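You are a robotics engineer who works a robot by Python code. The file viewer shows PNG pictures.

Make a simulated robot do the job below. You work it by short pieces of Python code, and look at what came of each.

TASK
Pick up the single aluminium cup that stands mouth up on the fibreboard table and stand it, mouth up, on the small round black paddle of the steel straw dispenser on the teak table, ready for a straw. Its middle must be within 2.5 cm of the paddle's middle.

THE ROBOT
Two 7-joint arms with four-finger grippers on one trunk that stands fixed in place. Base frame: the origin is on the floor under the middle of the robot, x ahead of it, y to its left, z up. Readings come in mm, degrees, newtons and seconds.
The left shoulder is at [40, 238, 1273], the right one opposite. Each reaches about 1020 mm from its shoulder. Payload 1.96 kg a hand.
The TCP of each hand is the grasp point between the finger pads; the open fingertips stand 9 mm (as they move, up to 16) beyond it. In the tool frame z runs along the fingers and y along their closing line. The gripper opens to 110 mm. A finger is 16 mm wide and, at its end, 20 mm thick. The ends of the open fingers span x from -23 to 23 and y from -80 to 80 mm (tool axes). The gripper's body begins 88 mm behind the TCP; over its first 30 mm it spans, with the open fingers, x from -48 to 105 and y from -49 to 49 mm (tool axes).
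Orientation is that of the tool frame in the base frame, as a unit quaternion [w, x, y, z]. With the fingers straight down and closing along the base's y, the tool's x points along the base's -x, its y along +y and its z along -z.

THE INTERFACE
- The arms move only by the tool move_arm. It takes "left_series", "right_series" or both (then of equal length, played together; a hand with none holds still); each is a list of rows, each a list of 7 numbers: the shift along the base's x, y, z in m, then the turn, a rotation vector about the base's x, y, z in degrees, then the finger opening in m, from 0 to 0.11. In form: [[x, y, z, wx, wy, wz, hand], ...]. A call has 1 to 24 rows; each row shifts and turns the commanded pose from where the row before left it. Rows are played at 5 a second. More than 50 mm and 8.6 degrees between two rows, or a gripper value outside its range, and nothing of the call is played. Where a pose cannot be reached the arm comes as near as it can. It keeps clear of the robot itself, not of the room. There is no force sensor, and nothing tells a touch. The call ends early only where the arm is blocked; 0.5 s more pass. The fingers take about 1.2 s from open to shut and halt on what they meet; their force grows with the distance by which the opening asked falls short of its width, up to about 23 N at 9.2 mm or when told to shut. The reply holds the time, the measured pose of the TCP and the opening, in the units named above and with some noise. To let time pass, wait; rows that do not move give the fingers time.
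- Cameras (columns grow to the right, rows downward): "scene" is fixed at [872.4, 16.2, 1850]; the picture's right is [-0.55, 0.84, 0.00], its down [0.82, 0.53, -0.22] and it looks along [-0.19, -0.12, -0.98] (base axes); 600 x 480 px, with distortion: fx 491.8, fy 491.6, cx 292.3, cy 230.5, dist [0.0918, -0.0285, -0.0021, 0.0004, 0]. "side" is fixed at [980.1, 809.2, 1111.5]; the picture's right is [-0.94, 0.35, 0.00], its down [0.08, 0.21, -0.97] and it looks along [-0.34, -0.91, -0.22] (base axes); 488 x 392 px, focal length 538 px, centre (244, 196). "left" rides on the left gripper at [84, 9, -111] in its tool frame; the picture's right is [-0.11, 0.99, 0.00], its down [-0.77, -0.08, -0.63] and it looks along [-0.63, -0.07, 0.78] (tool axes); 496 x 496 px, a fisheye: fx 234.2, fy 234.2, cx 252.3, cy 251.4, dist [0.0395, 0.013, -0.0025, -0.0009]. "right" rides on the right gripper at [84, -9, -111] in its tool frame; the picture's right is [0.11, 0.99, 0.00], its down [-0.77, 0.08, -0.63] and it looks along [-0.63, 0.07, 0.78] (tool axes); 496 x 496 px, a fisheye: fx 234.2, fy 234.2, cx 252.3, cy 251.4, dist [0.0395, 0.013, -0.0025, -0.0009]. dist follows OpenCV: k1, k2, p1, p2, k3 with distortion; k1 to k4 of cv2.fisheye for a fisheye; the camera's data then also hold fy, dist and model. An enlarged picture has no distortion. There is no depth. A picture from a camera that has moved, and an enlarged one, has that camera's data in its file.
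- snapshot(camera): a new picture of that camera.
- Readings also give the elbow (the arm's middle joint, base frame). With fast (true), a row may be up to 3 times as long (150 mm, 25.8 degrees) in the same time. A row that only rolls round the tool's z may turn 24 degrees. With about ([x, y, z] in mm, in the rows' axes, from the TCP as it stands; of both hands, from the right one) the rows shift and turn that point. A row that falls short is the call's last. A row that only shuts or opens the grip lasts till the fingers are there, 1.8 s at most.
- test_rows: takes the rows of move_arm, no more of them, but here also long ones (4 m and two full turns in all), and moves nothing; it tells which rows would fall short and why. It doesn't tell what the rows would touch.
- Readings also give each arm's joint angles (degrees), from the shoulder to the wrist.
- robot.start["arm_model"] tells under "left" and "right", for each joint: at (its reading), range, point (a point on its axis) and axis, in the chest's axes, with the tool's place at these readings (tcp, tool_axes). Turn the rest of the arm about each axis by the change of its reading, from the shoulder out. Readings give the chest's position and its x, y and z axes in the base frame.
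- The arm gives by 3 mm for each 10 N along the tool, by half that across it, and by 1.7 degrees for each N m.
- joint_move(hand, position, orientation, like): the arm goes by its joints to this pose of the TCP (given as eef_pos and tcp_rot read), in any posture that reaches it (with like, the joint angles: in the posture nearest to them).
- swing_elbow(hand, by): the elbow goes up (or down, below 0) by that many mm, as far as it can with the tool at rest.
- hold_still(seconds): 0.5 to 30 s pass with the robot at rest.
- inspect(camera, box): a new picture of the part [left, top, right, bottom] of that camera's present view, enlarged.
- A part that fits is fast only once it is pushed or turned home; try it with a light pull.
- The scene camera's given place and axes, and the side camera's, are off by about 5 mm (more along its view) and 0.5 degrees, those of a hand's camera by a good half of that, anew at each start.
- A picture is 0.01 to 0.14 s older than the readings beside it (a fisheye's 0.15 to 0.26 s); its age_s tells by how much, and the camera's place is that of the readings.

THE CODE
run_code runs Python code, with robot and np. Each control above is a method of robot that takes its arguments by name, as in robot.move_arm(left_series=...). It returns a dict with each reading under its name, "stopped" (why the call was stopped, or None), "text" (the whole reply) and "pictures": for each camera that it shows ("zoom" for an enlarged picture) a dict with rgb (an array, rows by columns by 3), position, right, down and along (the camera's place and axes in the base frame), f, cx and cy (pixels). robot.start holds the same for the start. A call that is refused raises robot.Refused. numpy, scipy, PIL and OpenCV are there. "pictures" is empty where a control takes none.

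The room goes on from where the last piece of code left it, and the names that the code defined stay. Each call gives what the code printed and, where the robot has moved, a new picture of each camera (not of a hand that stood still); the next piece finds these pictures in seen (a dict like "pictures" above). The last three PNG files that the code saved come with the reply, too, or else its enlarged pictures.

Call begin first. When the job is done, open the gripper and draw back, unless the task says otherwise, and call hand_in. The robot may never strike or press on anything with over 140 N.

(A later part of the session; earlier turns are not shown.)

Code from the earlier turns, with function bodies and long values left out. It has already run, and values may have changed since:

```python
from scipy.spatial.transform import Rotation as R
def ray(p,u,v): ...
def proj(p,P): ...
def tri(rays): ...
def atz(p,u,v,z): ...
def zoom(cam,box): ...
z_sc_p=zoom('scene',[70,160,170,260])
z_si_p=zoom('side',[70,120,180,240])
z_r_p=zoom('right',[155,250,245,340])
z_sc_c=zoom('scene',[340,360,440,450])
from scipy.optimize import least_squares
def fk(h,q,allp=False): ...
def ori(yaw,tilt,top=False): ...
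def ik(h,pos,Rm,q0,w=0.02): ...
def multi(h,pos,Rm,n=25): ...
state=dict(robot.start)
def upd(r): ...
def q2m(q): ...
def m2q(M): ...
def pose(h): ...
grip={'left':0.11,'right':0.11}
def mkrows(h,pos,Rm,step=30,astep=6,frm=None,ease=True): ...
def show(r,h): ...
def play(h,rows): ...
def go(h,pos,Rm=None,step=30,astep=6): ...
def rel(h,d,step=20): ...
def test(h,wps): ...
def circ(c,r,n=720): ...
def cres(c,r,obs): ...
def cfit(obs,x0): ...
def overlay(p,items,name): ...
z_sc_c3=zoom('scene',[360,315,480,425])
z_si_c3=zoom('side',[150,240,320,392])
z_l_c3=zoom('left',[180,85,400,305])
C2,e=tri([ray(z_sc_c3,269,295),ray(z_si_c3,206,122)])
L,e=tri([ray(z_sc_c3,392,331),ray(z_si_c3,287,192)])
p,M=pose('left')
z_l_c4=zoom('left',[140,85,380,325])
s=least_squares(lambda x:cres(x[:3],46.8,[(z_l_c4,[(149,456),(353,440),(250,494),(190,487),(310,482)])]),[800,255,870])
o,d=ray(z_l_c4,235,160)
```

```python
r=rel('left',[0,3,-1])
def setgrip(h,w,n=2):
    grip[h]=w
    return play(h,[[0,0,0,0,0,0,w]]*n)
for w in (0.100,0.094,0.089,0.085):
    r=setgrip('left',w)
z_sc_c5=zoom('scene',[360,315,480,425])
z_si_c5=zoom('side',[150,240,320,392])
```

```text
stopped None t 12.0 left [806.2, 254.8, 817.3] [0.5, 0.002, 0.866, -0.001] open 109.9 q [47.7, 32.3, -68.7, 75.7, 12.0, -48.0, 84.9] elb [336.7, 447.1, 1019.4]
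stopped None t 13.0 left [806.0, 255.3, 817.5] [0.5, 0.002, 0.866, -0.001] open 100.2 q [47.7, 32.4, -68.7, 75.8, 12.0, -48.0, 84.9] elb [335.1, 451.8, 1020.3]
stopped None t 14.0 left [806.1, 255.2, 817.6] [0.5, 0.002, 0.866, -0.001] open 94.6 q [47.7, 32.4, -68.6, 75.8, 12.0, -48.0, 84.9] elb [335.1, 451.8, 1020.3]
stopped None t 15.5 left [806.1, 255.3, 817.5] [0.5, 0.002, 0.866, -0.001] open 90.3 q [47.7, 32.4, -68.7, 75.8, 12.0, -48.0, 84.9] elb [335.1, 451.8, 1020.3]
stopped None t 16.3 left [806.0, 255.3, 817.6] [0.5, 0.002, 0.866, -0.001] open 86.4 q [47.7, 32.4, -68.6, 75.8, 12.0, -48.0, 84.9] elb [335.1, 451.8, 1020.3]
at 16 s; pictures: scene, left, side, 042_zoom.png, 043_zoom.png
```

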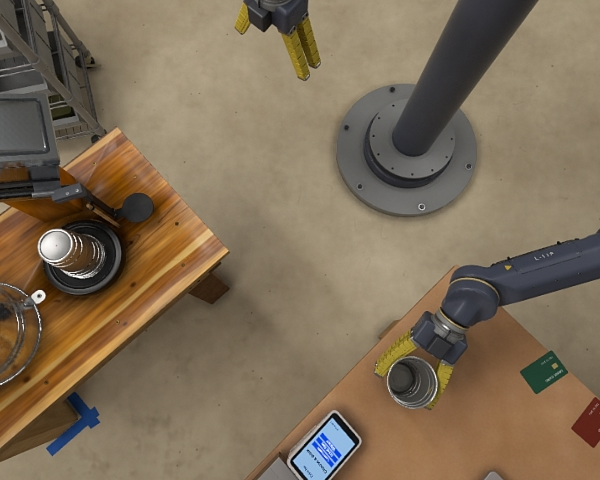

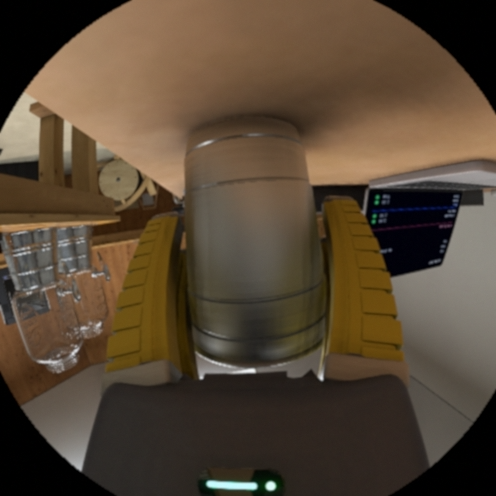

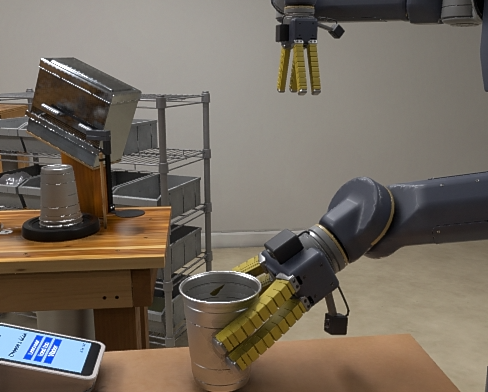

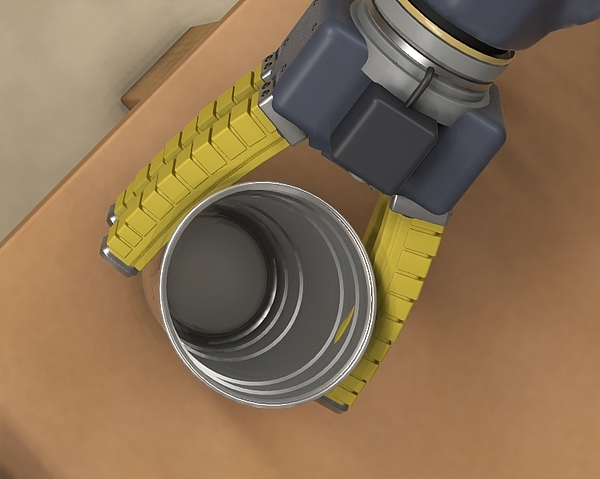

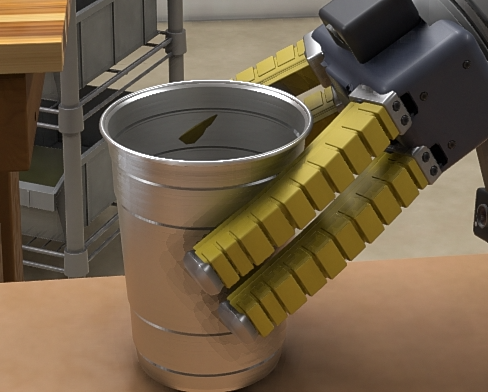

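```python
r=setgrip('left',0.081,3)
z_sc_c5=zoom('scene',[360,315,480,425])
z_si_c5=zoom('side',[150,240,320,392])
```

```text
stopped None t 17.5 left [806.0, 255.3, 817.6] [0.5, 0.002, 0.866, -0.001] open 84.2 q [47.7, 32.4, -68.6, 75.8, 12.0, -48.0, 84.9] elb [335.1, 451.8, 1020.3]
at 18 s; pictures: scene, side, 046_zoom.png, 047_zoom.png
```

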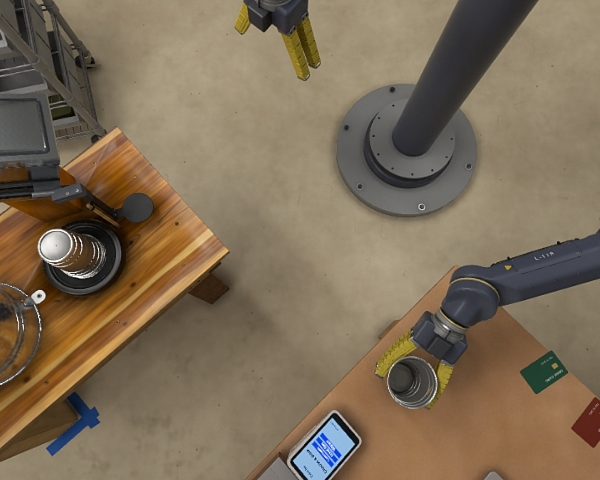

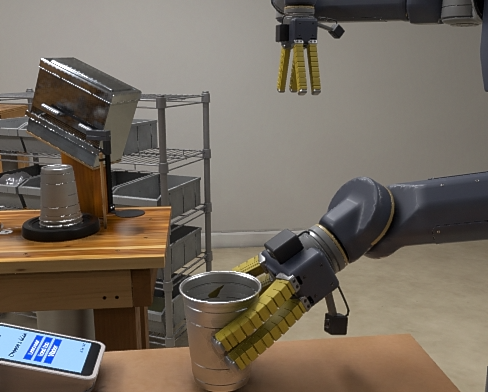

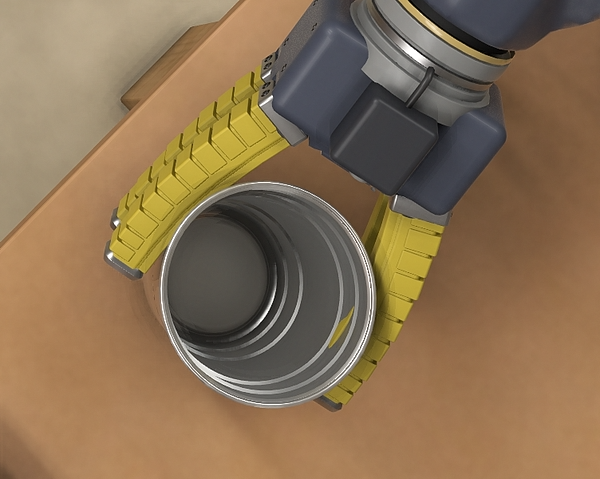

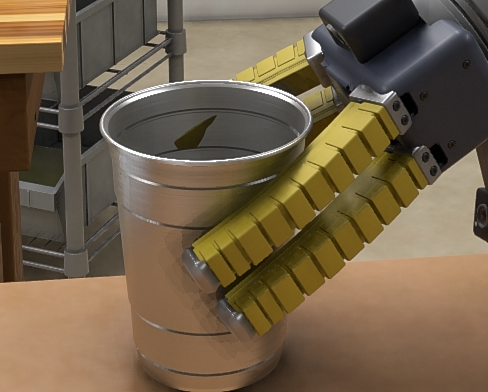

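```python
Lgrasp=pose('left')
zl0=robot.snapshot(camera='left')['pictures']['left']
r=rel('left',[0,0,30],8)
z_si_c6=zoom('side',[150,240,320,392])
```

```text
stopped None t 19.0 left [806.0, 256.4, 847.8] [0.5, 0.003, 0.866, -0.001] open 84.2 q [49.8, 34.2, -69.3, 79.8, 16.1, -51.5, 84.6] elb [341.6, 462.5, 1032.4]
at 19 s; pictures: scene, left, side, 051_zoom.png
```

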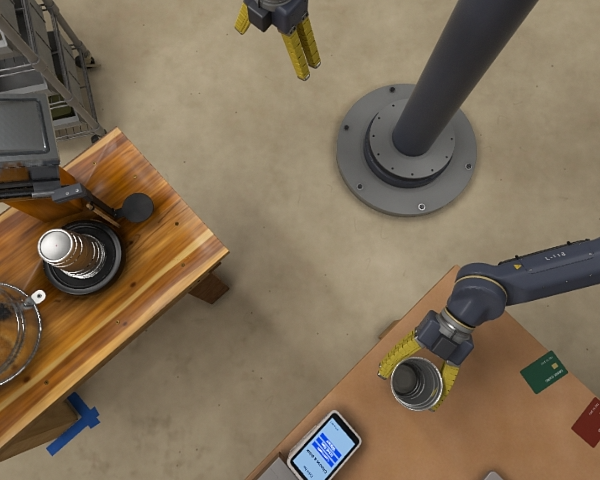

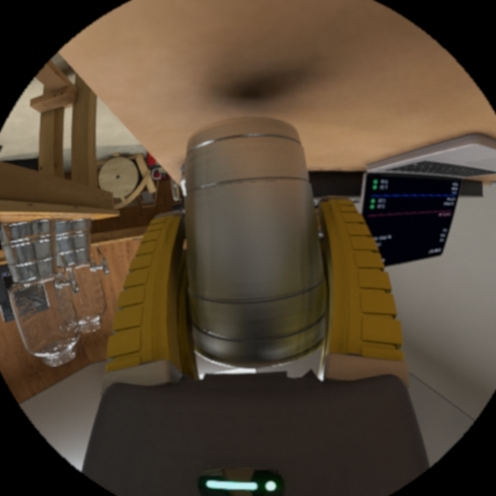

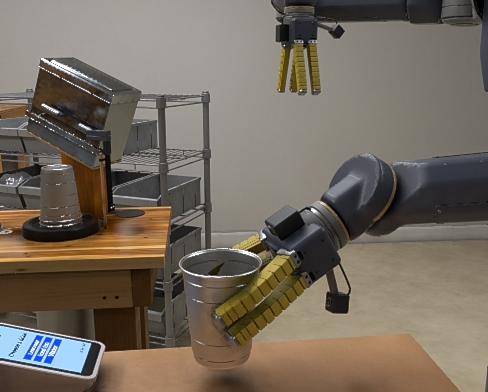

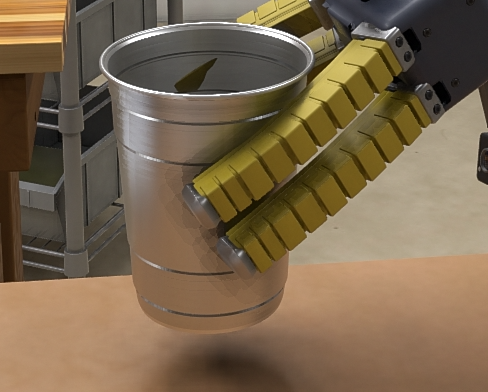

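```python
r=go('left',[680,275,847],ori(0,60),16,5)
r=go('left',[680,275,822],ori(0,60),8,5)
z_l=zoom('left',[160,70,340,190])
```

```text
stopped None t 21.4 left [680.6, 273.3, 847.4] [0.5, -0.001, 0.866, 0.001] open 84.2 q [38.3, 44.9, -65.6, 103.8, 13.0, -65.0, 93.4] elb [261.4, 526.5, 1018.0]
stopped None t 22.9 left [678.4, 275.9, 822.3] [0.5, 0.0, 0.866, 0.0] open 84.2 q [37.1, 44.1, -66.9, 101.0, 9.2, -62.2, 95.0] elb [256.1, 525.2, 1011.2]
at 23 s; pictures: scene, left, side, 055_zoom.png
```

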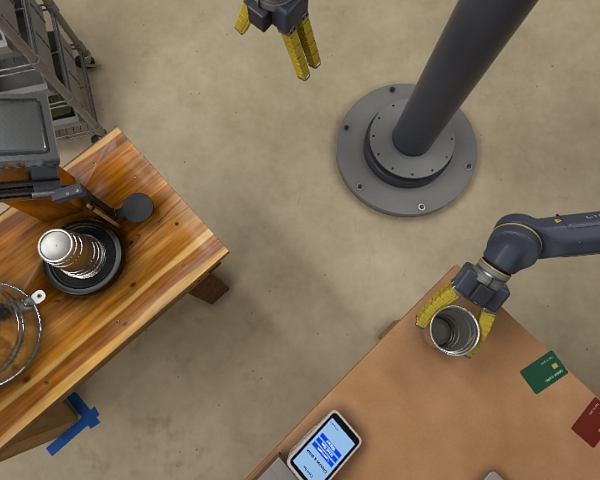

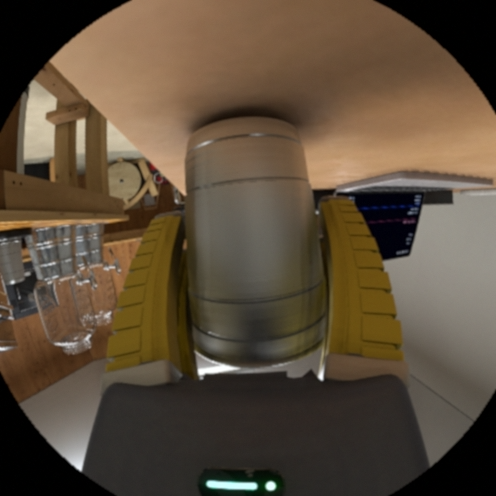

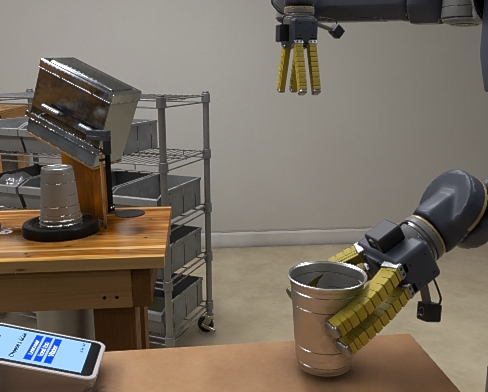

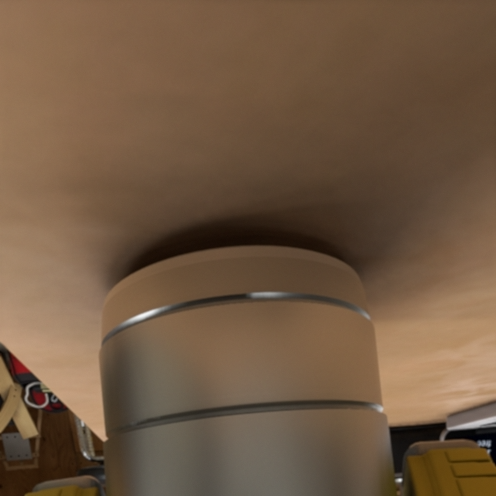

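```python
p,M=pose('left')
r=rel('left',[0,0,817.2-p[2]],2)
z_l=zoom('left',[160,70,340,190])
for w in (0.087,0.095,0.11):
    r=setgrip('left',w,2)
z_si=zoom('side',[260,240,420,392])
```

```text
stopped None t 24.1 left [678.5, 275.8, 817.5] [0.499, -0.001, 0.867, 0.001] open 84.2 q [36.9, 43.9, -66.9, 100.4, 8.7, -61.7, 95.0] elb [254.5, 522.0, 1011.0]
stopped None t 24.7 left [677.9, 275.9, 817.6] [0.5, 0.001, 0.866, 0.0] open 88.0 q [36.9, 44.0, -66.9, 100.3, 8.5, -61.1, 94.8] elb [253.4, 526.0, 1010.4]
stopped None t 25.7 left [678.1, 276.0, 817.5] [0.5, 0.001, 0.866, 0.0] open 95.2 q [36.9, 44.0, -66.9, 100.3, 8.5, -61.1, 94.8] elb [253.4, 526.0, 1010.4]
stopped None t 26.7 left [678.1, 276.0, 817.5] [0.5, 0.001, 0.866, 0.0] open 110.0 q [36.9, 44.0, -66.9, 100.3, 8.4, -61.1, 94.8] elb [253.4, 526.0, 1010.4]
at 27 s; pictures: scene, left, side, 058_zoom.png, 062_zoom.png
```

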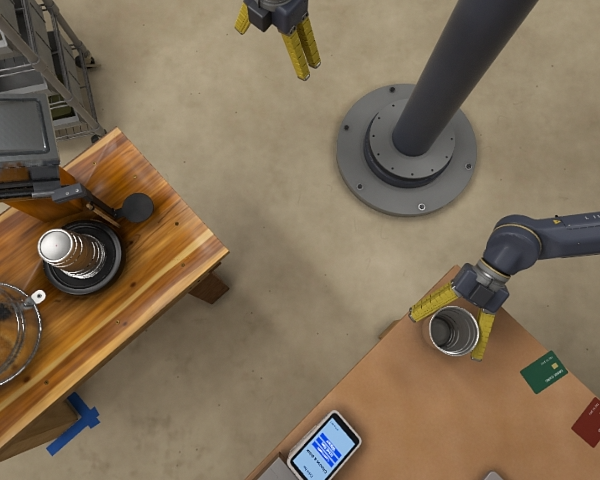

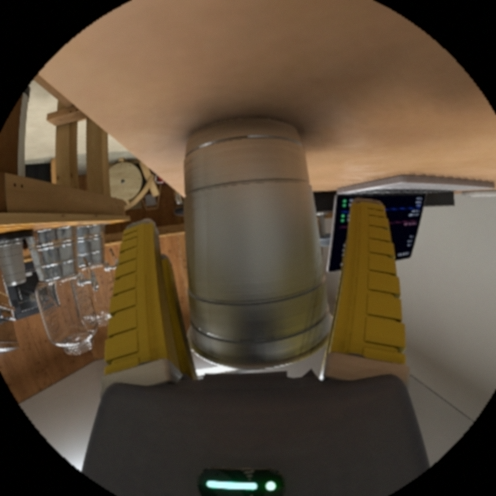

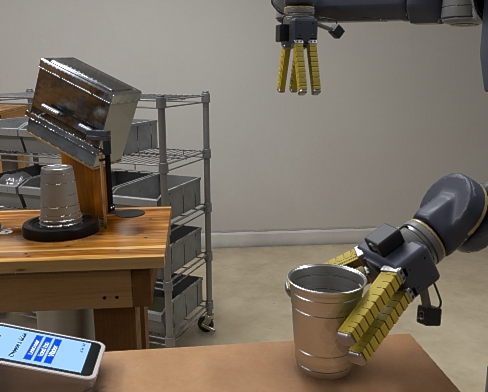

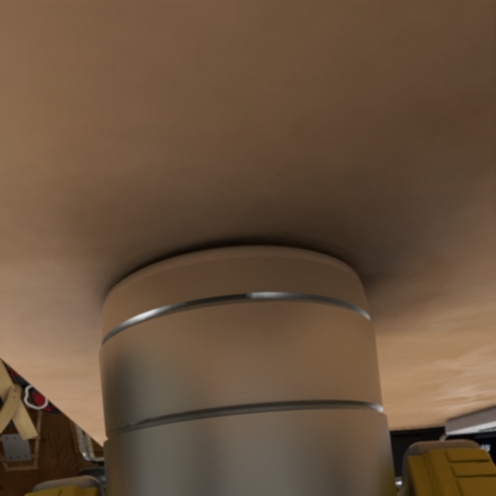

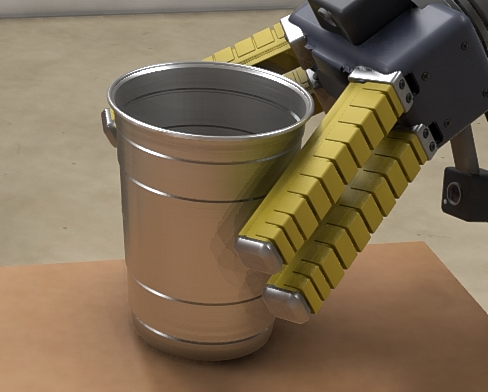

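```python
r=go('left',[595,276,822],ori(0,60),12,5)
test('left',[([585,290,940],ori(0,55)),([540,440,1060],ori(0,30))])
r=go('left',[585,290,940],ori(0,55),25,5)
r=go('left',[540,440,1060],ori(0,30),30,5)
```

```text
stopped None t 28.9 left [595.2, 275.3, 820.9] [0.5, 0.001, 0.866, 0.0] open 110.0 q [29.2, 49.1, -66.0, 113.3, 5.4, -69.4, 100.3] elb [204.0, 552.8, 1008.8]
every row is in reach
stopped None t 30.8 left [586.1, 290.5, 941.1] [0.46, 0.001, 0.888, 0.0] open 110.0 q [38.5, 55.7, -61.3, 127.8, 32.6, -84.2, 95.8] elb [222.4, 583.5, 1067.8]
stopped None t 33.0 left [541.1, 440.4, 1058.6] [0.259, -0.003, 0.966, 0.0] open 110.0 q [57.6, 75.8, -55.1, 124.0, 90.7, -90.4, 73.8] elb [166.6, 662.7, 1218.6]
at 33 s; pictures: scene, left, side
```

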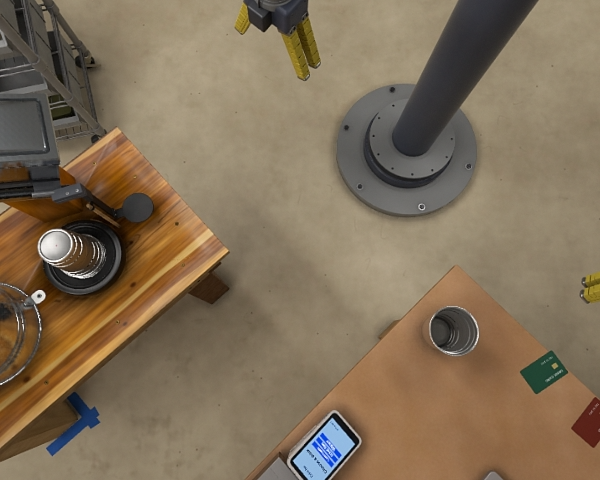

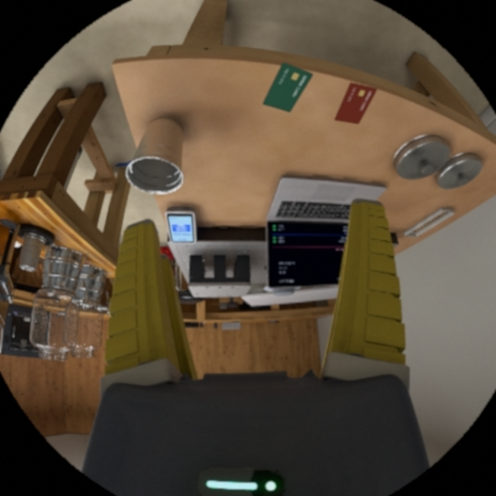

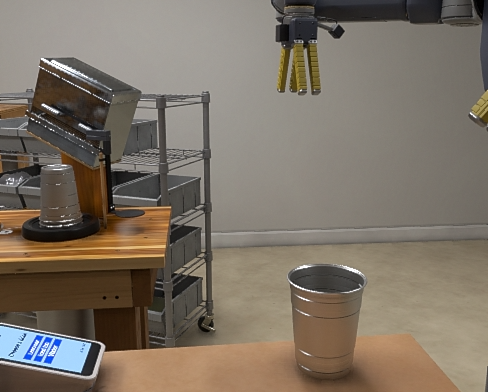

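```python
sc=seen['scene'];si=seen['side']
print('stack top',tri([ray(sc,54,245),ray(si,57,167)]))
print('stack base',tri([ray(sc,83,258),ray(si,61,226)]), atz(sc,124,258,765),atz(sc,110,228,765))
print('hopper top near corner',tri([ray(sc,57,162),ray(si,115,92)]))
print('hopper top far corner',tri([ray(sc,47,93),ray(si,141,91)]))
W=[([640,-330,960],ori(-25,60)),([700,-375,880],ori(-25,60)),([803,-422,850],ori(-25,60)),([680,-350,900],ori(-25,60)),([600,-100,920],ori(10,60)),([590,200,900],ori(38,60)),([677,276,817],ori(38,60))]
test('right',W)
```

```text
stack top (array([ 962.18700194, -469.78096624,  901.2597764 ]), [5.3, 5.3])
stack base (array([ 964.41241499, -470.65568603,  761.93299097]), [6.0, 6.0]) [ 922.07549488 -395.64107136  765.        ] [ 884.54800856 -462.82271507  765.        ]
hopper top near corner (array([ 829.04121875, -467.81198813, 1066.70109248]), [9.8, 9.8])
hopper top far corner (array([ 747.10150536, -560.31834837, 1064.60175625]), [3.3, 3.3])
right hand would fall short: row 1, 2, 3, 4, 5, 6, 7 (row 1: joint 3, 5 at its end (1 is at the shoulder); short by 69.0 mm and 20.0 degrees; another posture of the arm reaches the last pose)
at 33 s; pictures: scene, side
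```

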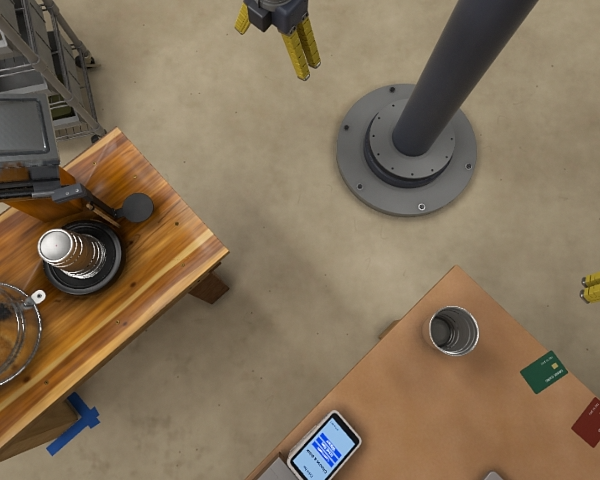

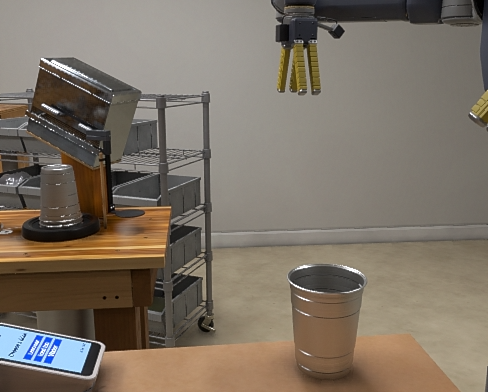

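```python
tgt=np.array([560,-200,1020.]);Rt=ori(0,55)
q,e=ik('right',tgt,Rt,np.array([45,45,-62,115,35,-85,90.]));print(q.round(),e,fk('right',q,True)[2][3].round())
q0=np.array(state['right_joint angles'])
for s in np.linspace(0,1,9): print(fk('right',q0+(q-q0)*s)[0].round())
try:
    r=upd(robot.joint_move(hand='right',position=tgt.tolist(),orientation=m2q(Rt),like=q.round(1).tolist()));show(r,'right')
except robot.Refused as ex: print('refused',ex)
```

```text
[  45.   43.  -59.  138.   51. -117.  107.] 0.011498786477235994 [ 294. -518. 1042.]
[ 450. -275. 1070.]
[ 424. -164. 1071.]
[ 400.  -67. 1122.]
[ 411.  -12. 1199.]
[ 465.   -6. 1257.]
[ 539.  -38. 1256.]
[ 592.  -90. 1194.]
[ 597. -147. 1102.]
[ 560. -200. 1020.]
stopped None t 39.8 right [560.8, -199.4, 1018.9] [0.463, 0.001, 0.886, -0.002] open 110.0 q [50.8, 44.9, -66.5, 137.8, 50.4, -115.2, 112.3] elb [308.3, -529.3, 1072.3]
at 40 s; pictures: scene, right, side
```

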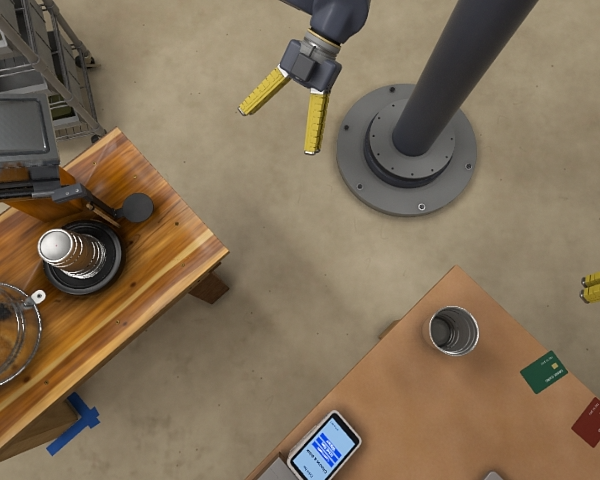

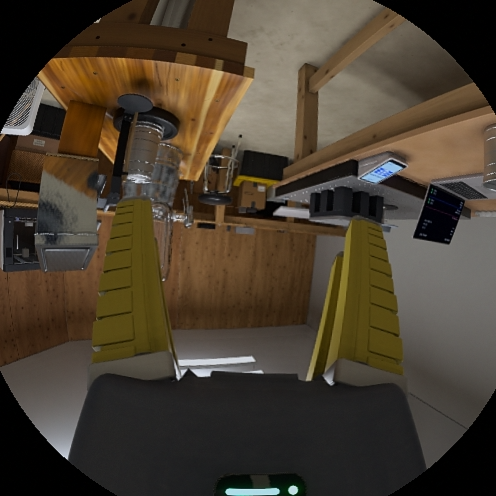

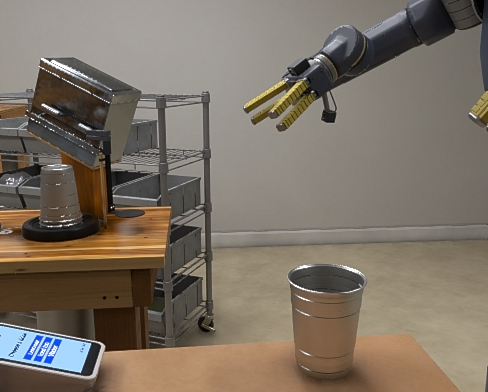

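```python
zrA=zoom('right',[80,60,200,180])
test('right',W)
r=go('right',[660,-360,950],ori(-25,60),25,5)
zrB=zoom('right',[170,70,310,210])
```

```text
every row is in reach
stopped None t 42.5 right [658.6, -359.3, 949.4] [0.488, 0.187, 0.846, -0.104] open 110.0 q [46.7, 49.6, -65.5, 114.5, 33.8, -102.3, 117.5] elb [275.9, -555.2, 1072.7]
at 42 s; pictures: scene, right, side, 073_zoom.png, 076_zoom.png
```

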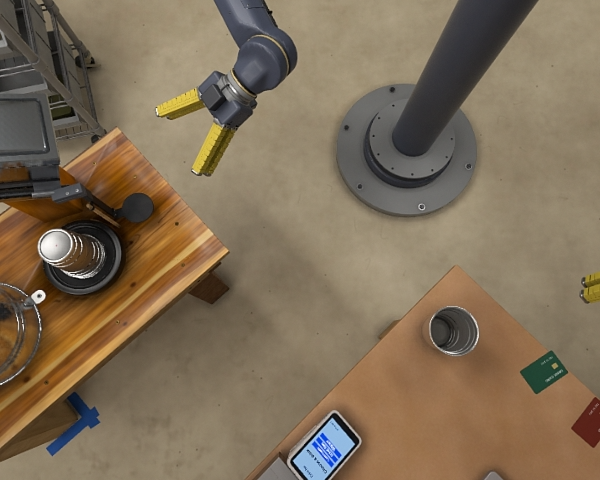

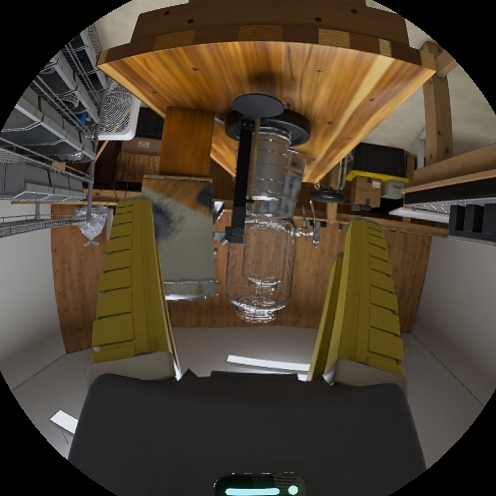

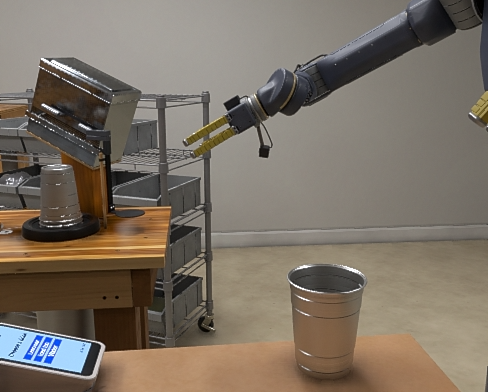

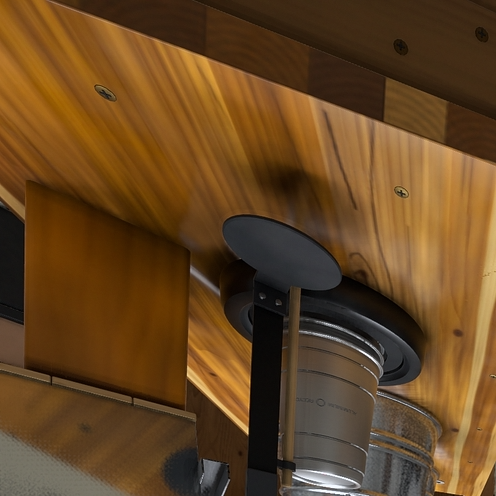

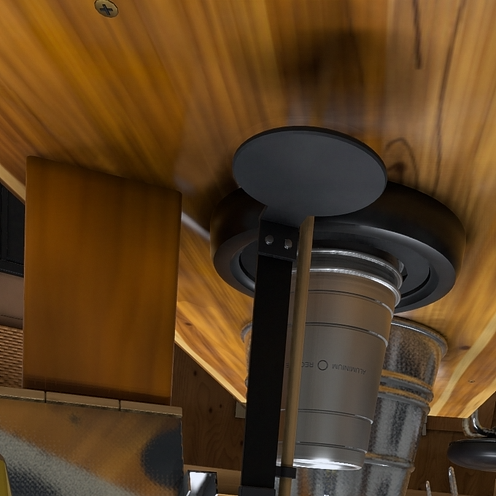

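```python
zrB2=zoom('right',[150,170,310,330])
r=go('right',[715,-385,862],ori(-25,60),18,5)
r=upd(robot.hold_still(seconds=0.6));show(r,'right')
zrC=zoom('right',[195,125,315,245])
zrC2=zoom('right',[140,170,340,370])
```

```text
stopped None t 44.4 right [715.2, -388.0, 862.6] [0.486, 0.188, 0.846, -0.111] open 110.0 q [46.8, 45.5, -70.7, 95.5, 22.2, -83.2, 113.8] elb [290.1, -531.1, 1054.1]
stopped None t 45.0 right [715.0, -387.8, 863.0] [0.486, 0.187, 0.847, -0.11] open 110.0 q [46.8, 45.5, -70.7, 95.6, 22.3, -83.2, 113.8] elb [290.1, -531.1, 1054.1]
at 45 s; pictures: scene, right, side, 078_zoom.png, 081_zoom.png, 082_zoom.png
```

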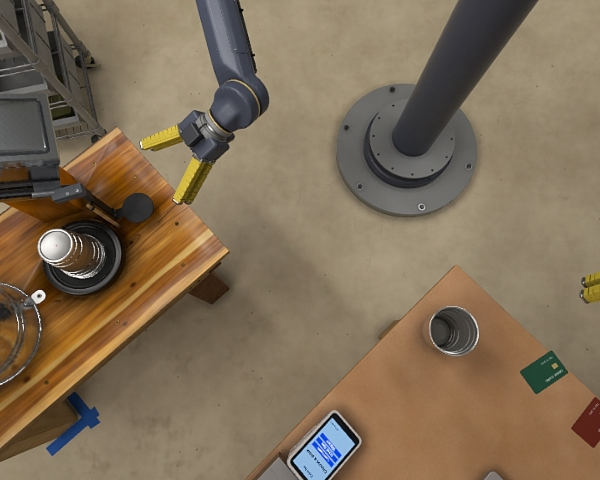

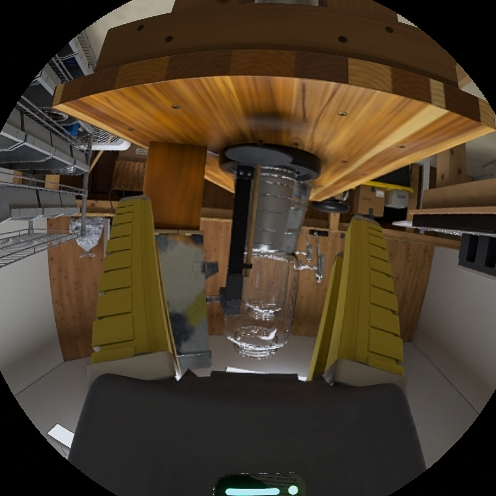

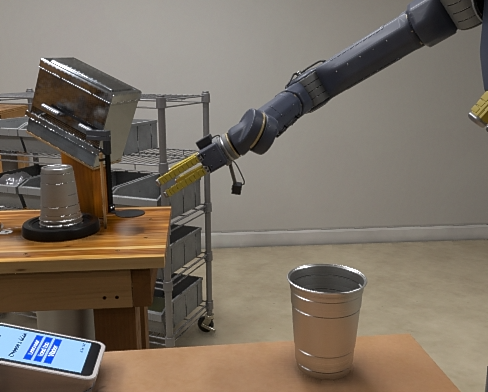

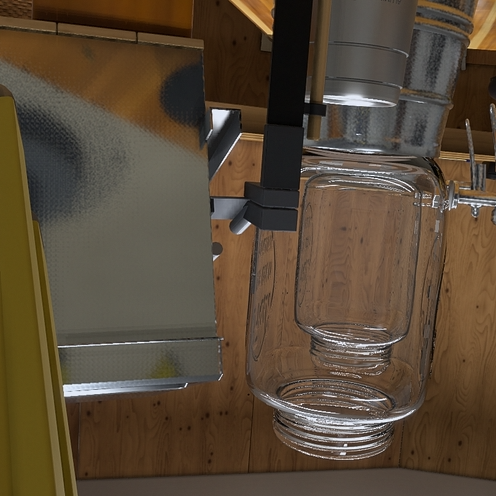

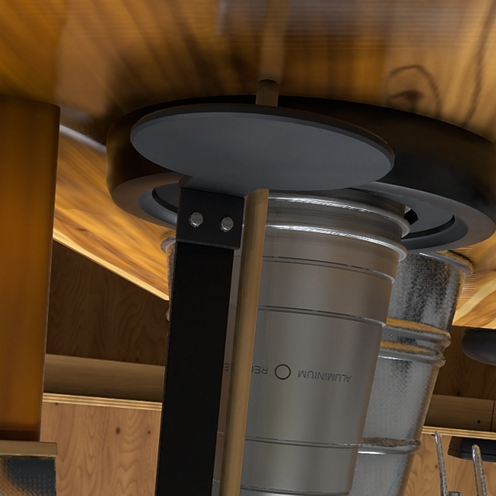

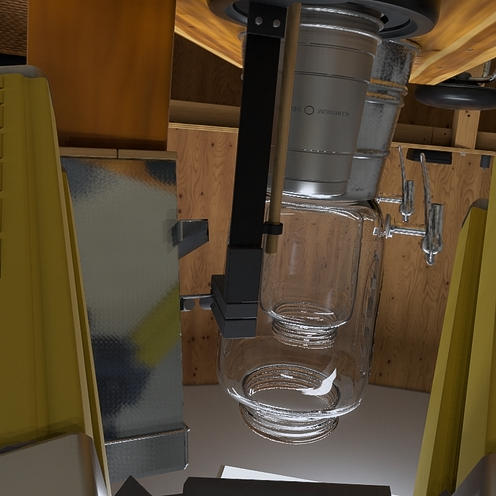

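```python
print('screwL',tri([ray(z_r_p,184,247),ray(zrA,262,296),ray(zrB,269,239),ray(zrC,196,219)]))
print('screwR',tri([ray(z_r_p,201,255),ray(zrA,279,302),ray(zrB,288,244),ray(zrC,227,224)]))
print('tablescrew1',tri([ray(z_r_p,105,51),ray(zrA,105,93),ray(zrB,106,8)]))
print('tablescrew2',tri([ray(z_r_p,406,109),ray(zrA,401,192)]))
obs=[(z_r_p,[(173,180),(311,194),(235,141),(255,234)]),(zrA,[(222,229),(342,276),(250,217),(318,290)]),(zrB,[(233,168),(387,178),(305,130),(330,216)]),(zrC,[(131,137),(395,161),(255,111),(310,191)])]
x,e=cfit(obs,[808,-429,785,34]);print('paddle',x,e)
PAD=x
print('bar upper block bottom-left',tri([ray(zrB2,264,125),ray(zrC2,228,248)]),'right',tri([ray(zrB2,301,126),ray(zrC2,261,249)]))
print('hopper low corner',tri([ray(zrB,182,407),ray(zrC2,177,153),ray(zrA,197,414)]))
overlay(zrC,[(circ(x[:3],x[3],120),(255,0,0))],'o1.png')
overlay(zrB,[(circ(x[:3],x[3],120),(255,0,0))],'o2.png')
```

```text
screwL (array([ 836.82338416, -458.32425264,  796.85283659]), [1.9, 1.8, 1.4, 2.1])
screwR (array([ 843.53433339, -450.4826447 ,  796.6562296 ]), [2.0, 1.3, 1.8, 1.9])
tablescrew1 (array([ 741.02683544, -488.05325166,  753.48893163]), [2.0, 1.0, 1.2])
tablescrew2 (array([ 779.85576519, -343.27995466,  753.6215356 ]), [1.4, 1.4])
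paddle [ 805.3 -425.4  787.    34.5] [ 0.2 -0.1  2.8 -2.8  0.  -0.2 -1.6  1.6  0.3 -1.3 -1.9  1.8 -0.5  1.9
  2.9 -1. ]
bar upper block bottom-left (array([ 845.26324101, -469.26260277,  923.50901448]), [1.1, 1.1]) right (array([ 852.63204043, -451.31362228,  922.32214025]), [1.2, 1.2])
hopper low corner (array([ 880.29409827, -531.37949015,  875.06563939]), [0.5, 0.8, 0.3])
at 45 s; pictures: o1.png, o2.png
```

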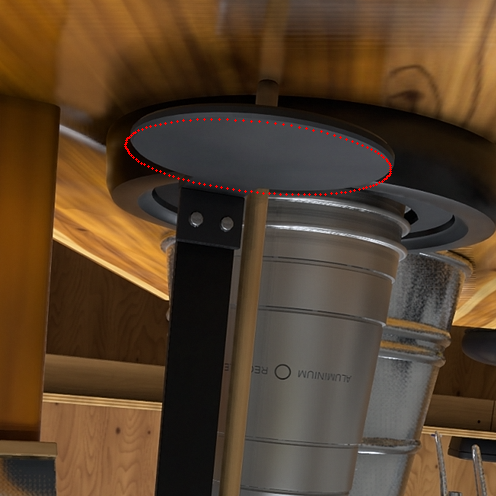

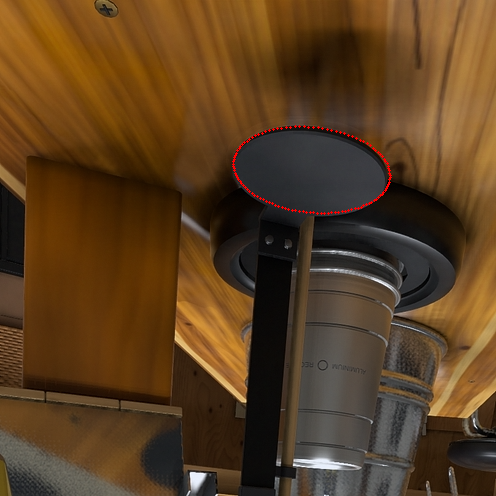

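```python
def corr(p,c):
    # c: rotvec deg (camera axes), shift mm (camera axes)
    B=np.stack([p['right'],p['down'],p['along']],1)
    B2=B@R.from_rotvec(np.radians(c[:3])).as_matrix()
    q=dict(p);q['right'],q['down'],q['along']=B2.T;q['position']=np.array(p['position'])+B@c[3:6]
    return q
V={'r0':(z_r_p,0),'A':(zrA,0),'B':(zrB,0),'B2':(zrB2,0),'C':(zrC,0),'C2':(zrC2,0),'sc':(z_sc_p,1),'si':(z_si_p,2)}
PT={'sL':{'r0':(184,247),'A':(262,296),'B':(269,239),'C':(196,219),'sc':(273,242),'si':(208,284)},
    'sR':{'r0':(201,255),'A':(279,302),'B':(288,244),'C':(227,224),'sc':(279,263),'si':(200,287)},
    't1':{'r0':(105,51),'A':(105,93),'B':(106,8),'sc':(367,79),'si':(328,323)},
    't2':{'r0':(406,109),'A':(401,192),'sc':(565,305),'si':(311,384)},
    'bl':{'B2':(264,125),'C2':(228,248)},'br':{'B2':(301,126),'C2':(261,249)}}
CI={'r0':[(173,180),(311,194),(235,141),(255,234)],'A':[(222,229),(342,276),(250,217),(318,290)],'B':[(233,168),(387,178),(305,130),(330,216)],'C':[(131,137),(395,161),(255,111),(310,191)],
    'sc':[(381,157),(381,297),(307,225),(453,228)],'si':[(310,301),(261,292),(261,317)]}
names=list(PT);vn=['r0','A','B','C']
def un(x):
    c=x[:18].reshape(3,6);j=x[18:42].reshape(4,6);P=x[42:42+3*len(names)].reshape(-1,3);return c,j,P,x[-4:]
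def cams(c,j):
    out={}
    for k,(p,g) in V.items():
        cc=c[g].copy()
        if g==0: cc=cc+j[vn.index(k.rstrip('2'))]
        out[k]=corr(p,cc)
    return out
def fres(x):
    c,j,P,ci=un(x);cm=cams(c,j);res=[]
    for n,X in zip(names,P):
        for k,uv in PT[n].items(): res+=list((proj(cm[k],X)[0]-uv)/1.2)
    for k,pts in CI.items():
        d=np.linalg.norm(ci[:3]-cm[k]['position'])/cm[k]['f']
        res+=list(cres(ci[:3],ci[3],[(cm[k],pts)])/d/1.2)
    res+=list(c[0]/[.3,.3,.3,2.5,2.5,2.5])+list(c[1]/[.5,.5,.5,5,5,8])+list(c[2]/[.5,.5,.5,5,5,8])+list((j/[.1,.1,.1,.5,.5,.5]).ravel())
    return np.array(res)
x0=np.r_[np.zeros(42),837,-458,797,843,-450,797,741,-488,753,780,-343,753,845,-469,923,852,-451,922,805,-425,787,34.5]
s=least_squares(fres,x0,max_nfev=25)
c,j,P,ci=un(s.x);print(c.round(2));print(j.round(2));print(dict(zip(names,P.round(1).tolist())));print('paddle',ci.round(1),'rms',np.sqrt((s.fun**2).mean()))
cov=np.linalg.inv(s.jac.T@s.jac);print('sd',np.sqrt(np.diag(cov))[-4:].round(2))
CR,CSC,CSI=c;PAD=ci
```

```text
[[ 0.33  0.28  0.08 -1.41  1.62 -2.5 ]
 [ 0.17  0.49  0.31  3.1  -0.45 -1.46]
 [-0.17  0.08 -0.08 -0.06 -0.41  0.19]]
[[-0.11  0.02 -0.05  0.05  0.28 -0.03]
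 [ 0.05  0.05  0.08  0.22 -0.22  0.01]
 [ 0.13  0.06  0.    0.23 -0.41 -0.38]
 [-0.04 -0.1  -0.02 -0.56  0.41  0.31]]
{'sL': [835.3, -457.4, 795.4], 'sR': [841.7, -449.4, 795.4], 't1': [743.0, -490.0, 748.5], 't2': [783.3, -343.2, 747.9], 'bl': [835.9, -465.0, 921.6], 'br': [843.2, -447.5, 920.5]}
paddle [ 802.3 -424.1  786.1   34.2] rms 0.49262388338867363
sd [2.03 2.42 2.18 0.24]
at 45 s; pictures: none, as the robot has not moved
```

```python
r=go('right',[640,-320,920],ori(-18,60),25,5)
r=go('right',[600,-80,920],ori(12,60),30,5)
r=go('right',[575,196,880],ori(38,60),30,5)
z_r=zoom('right',[180,90,340,270])
```

```text
stopped None t 46.7 right [640.1, -316.7, 919.0] [0.496, 0.136, 0.854, -0.078] open 110.0 q [43.9, 48.3, -68.6, 116.5, 27.3, -98.0, 115.7] elb [268.3, -549.4, 1054.5]
stopped None t 49.3 right [599.5, -82.1, 921.0] [0.498, -0.092, 0.861, 0.052] open 110.0 q [49.0, 34.0, -79.7, 121.0, 23.4, -90.2, 102.0] elb [333.2, -457.7, 1025.9]
stopped None t 52.1 right [576.8, 197.1, 880.5] [0.471, -0.281, 0.821, 0.161] open 110.0 q [54.7, 8.0, -91.0, 98.8, 19.4, -69.2, 88.8] elb [402.1, -266.4, 1016.4]
at 52 s; pictures: scene, right, side, 087_zoom.png
```

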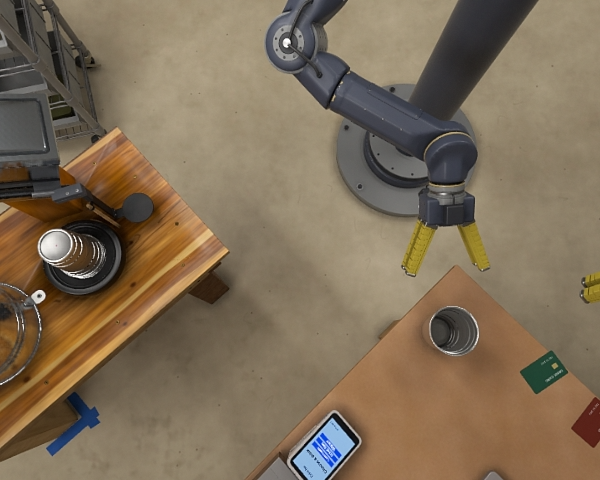

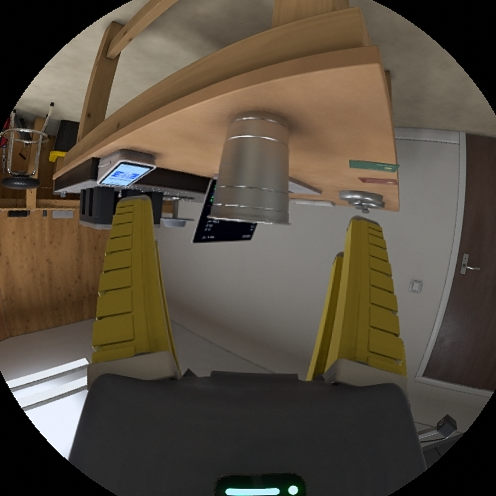

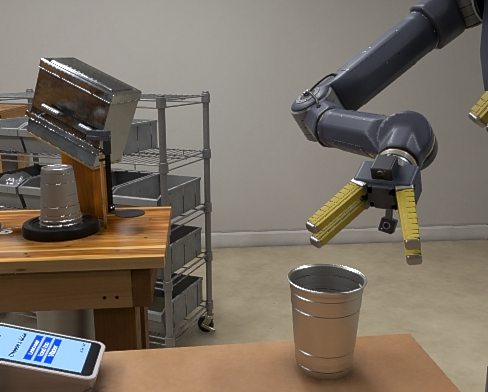

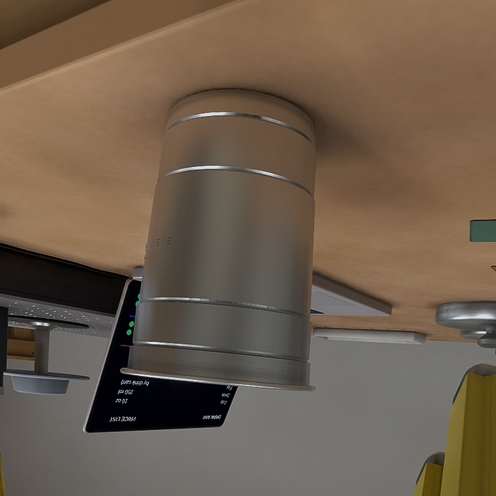

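```python
zc=corr(z_r,CR)
s=least_squares(lambda x:cres(x[:3],47,[(zc,[(120,370),(316,389),(218,384)])]),[677,276,868]);print(s.x,s.fun)
zRD=z_r
r=go('right',[614,227,820],ori(38,60),14,5)
r=upd(robot.hold_still(seconds=0.5));show(r,'right')
z_r=zoom('right',[160,120,350,340])
z_sc=zoom('scene',[390,250,520,370])
```

```text
[601.77248865 202.39222102 867.17068163] [ 5.65487376e-13  1.36625252e-11 -1.71303892e-13]
stopped None t 54.0 right [613.6, 227.5, 819.3] [0.474, -0.284, 0.817, 0.164] open 110.0 q [52.9, 2.7, -93.1, 82.3, 11.0, -55.1, 87.6] elb [393.8, -222.6, 1004.3]
stopped None t 54.5 right [613.6, 227.0, 819.3] [0.474, -0.284, 0.817, 0.164] open 110.0 q [52.9, 2.7, -93.0, 82.3, 11.1, -55.2, 87.6] elb [393.8, -222.6, 1004.3]
at 55 s; pictures: scene, right, side, 091_zoom.png, 092_zoom.png
```

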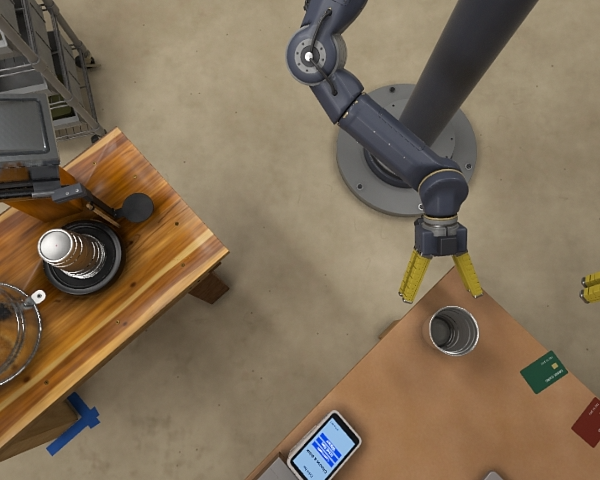

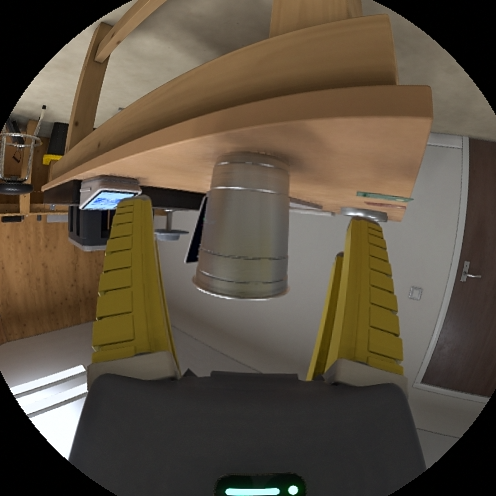

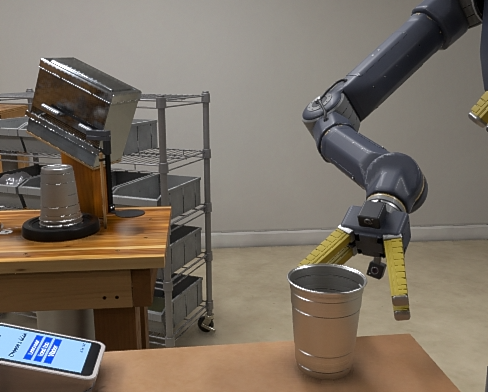

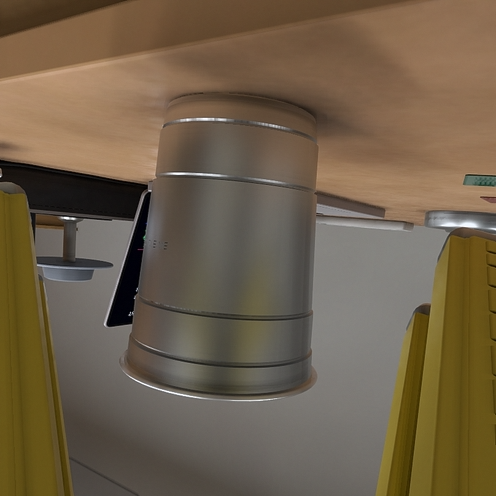

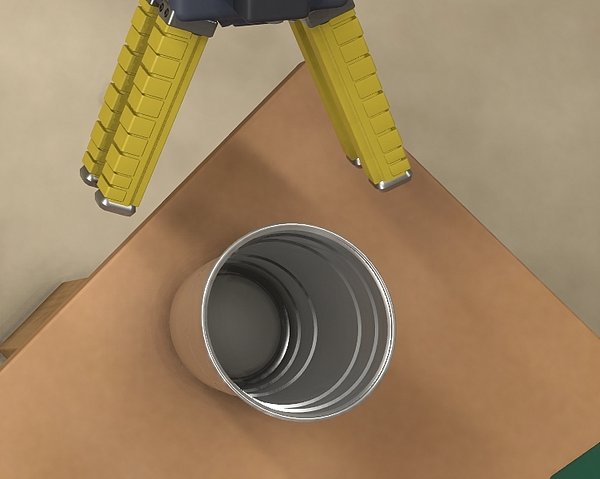

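```python
zRE=z_r
cD,cE=corr(zRD,CR),corr(zRE,CR)
x,e=cfit([(cE,[(119,359),(317,376),(228,401),(160,390),(280,397)]),(cD,[(218,385)])],[677,276,868,47]);print('rim',x,e)
print('rim ends',tri([ray(cE,119,359),ray(cD,120,370)]),tri([ray(cE,317,376),ray(cD,316,389)]))
print('ring b',cfit([(cE,[(156,177),(235,177),(316,191),(195,173),(280,183)]),(cD,[(158,180),(230,167),(314,194),(190,169),(280,177)])],[677,276,790,37]))
print('ring c',cfit([(cE,[(163,126),(240,122),(317,141)]),(cD,[(167,128),(235,114),(313,142)])],[677,276,770,35]))
print('base',cfit([(cE,[(168,103),(235,92),(316,118),(200,93),(280,99)]),(cD,[(170,110),(235,88),(312,118),(200,92),(280,97)])],[677,276,755,33]))
csc=corr(z_sc,CSC)
print('scene rim',atz(csc,299,322,868))
p,M=pose('right')
print('model tips',[ (p+M@np.array([-15,s*74,7])).round(1) for s in (1,-1)])
print('scene tips',atz(csc,392,182,828),atz(csc,116,206,828))
```

```text
rim [683.7 280.5 869.9  49.9] [-0.1  0.1  0.4  0.1 -0.5  0. ]
rim ends (array([703.87003496, 236.57231118, 867.75842575]), [1.3, 1.3]) (array([643.60548407, 312.17001888, 868.47300006]), [1.4, 1.4])
ring b (array([679.7, 281.1, 781.3,  39.8]), array([ 0.4,  0.1, -0.8,  0.8, -0.3, -0.6,  0.5,  0.2, -0.2, -0.1]))
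ring c (array([679. , 279.5, 760.8,  37.9]), array([ 0.8,  0.3, -0.9, -0.8,  0.3,  0.4]))
base (array([679.3, 279.5, 749.2,  34.5]), array([ 1.4,  0.6, -1.8,  0.2,  0.2, -1.2,  0.1,  1.2, -0.8,  0.3]))
scene rim [675.50398091 275.55599524 868.        ]
model tips [array([578.4, 293.5, 828.7]), array([670.1, 177.3, 828.9])]
scene tips [579.02754039 292.65122371 828.        ] [666.90809919 178.46417083 828.        ]
at 55 s; pictures: none, as the robot has not moved
```

```python
r=go('right',[650,255,817],ori(38,60),12,5)
r=go('right',[677,276.5,817],ori(38,60),8,5)
z_sc=zoom('scene',[390,250,520,370])
```

```text
stopped None t 56.0 right [649.8, 254.9, 817.4] [0.474, -0.284, 0.817, 0.164] open 110.0 q [55.3, -2.3, -93.8, 71.4, 11.4, -48.0, 86.0] elb [401.9, -188.8, 1021.9]
stopped None t 57.7 right [677.0, 276.2, 816.5] [0.471, -0.28, 0.821, 0.161] open 110.0 q [57.2, -6.9, -94.7, 62.1, 12.9, -42.8, 84.5] elb [400.4, -152.4, 1032.9]
at 58 s; pictures: scene, right, side, 096_zoom.png
```

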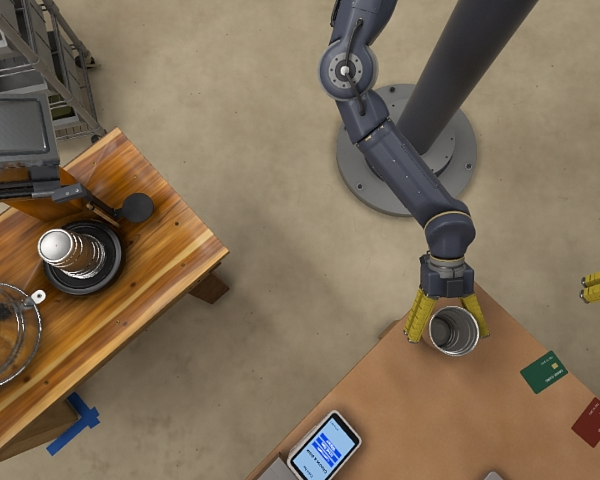

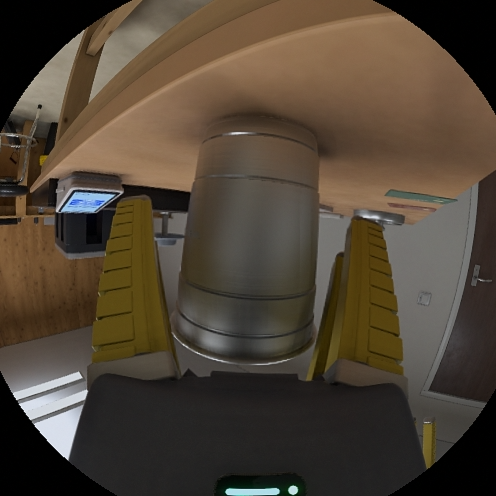

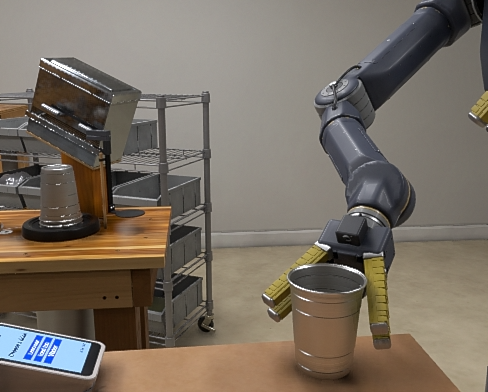

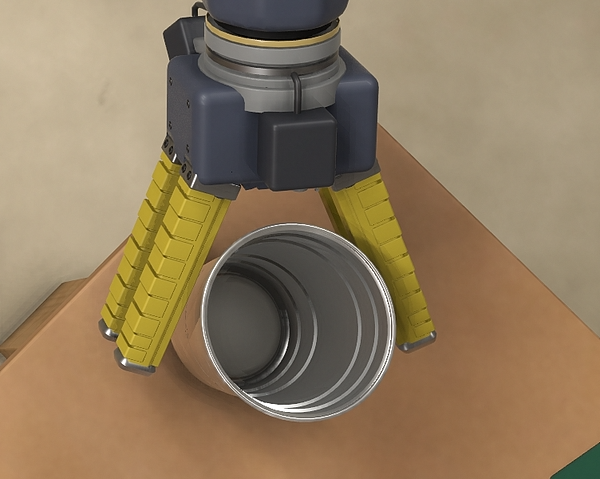

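```python
zPre=zoom('right',[160,90,360,290])
for w in (0.098,0.091,0.086):
    r=setgrip('right',w)
r=setgrip('right',0.081,3)
Rgrasp=pose('right')
zHeld0=zoom('right',[160,90,360,290])
z_si0=zoom('side',[250,240,410,392])
```

```text
stopped None t 58.7 right [676.9, 276.3, 816.6] [0.471, -0.28, 0.821, 0.161] open 98.6 q [57.2, -6.9, -94.7, 62.1, 12.9, -42.8, 84.5] elb [400.4, -152.4, 1032.9]
stopped None t 59.7 right [676.9, 276.3, 816.6] [0.471, -0.28, 0.821, 0.161] open 91.8 q [57.2, -6.9, -94.7, 62.1, 12.9, -42.8, 84.5] elb [400.4, -152.4, 1032.9]
stopped None t 60.7 right [676.9, 276.3, 816.6] [0.471, -0.28, 0.821, 0.161] open 86.7 q [57.2, -6.9, -94.7, 62.1, 12.9, -42.8, 84.5] elb [400.4, -152.4, 1032.9]
stopped None t 61.9 right [676.9, 276.3, 816.7] [0.471, -0.28, 0.821, 0.16] open 83.4 q [57.2, -6.9, -94.6, 62.1, 12.9, -42.9, 84.5] elb [400.4, -152.4, 1032.9]
at 62 s; pictures: scene, right, side, 098_zoom.png, 103_zoom.png, 104_zoom.png
```

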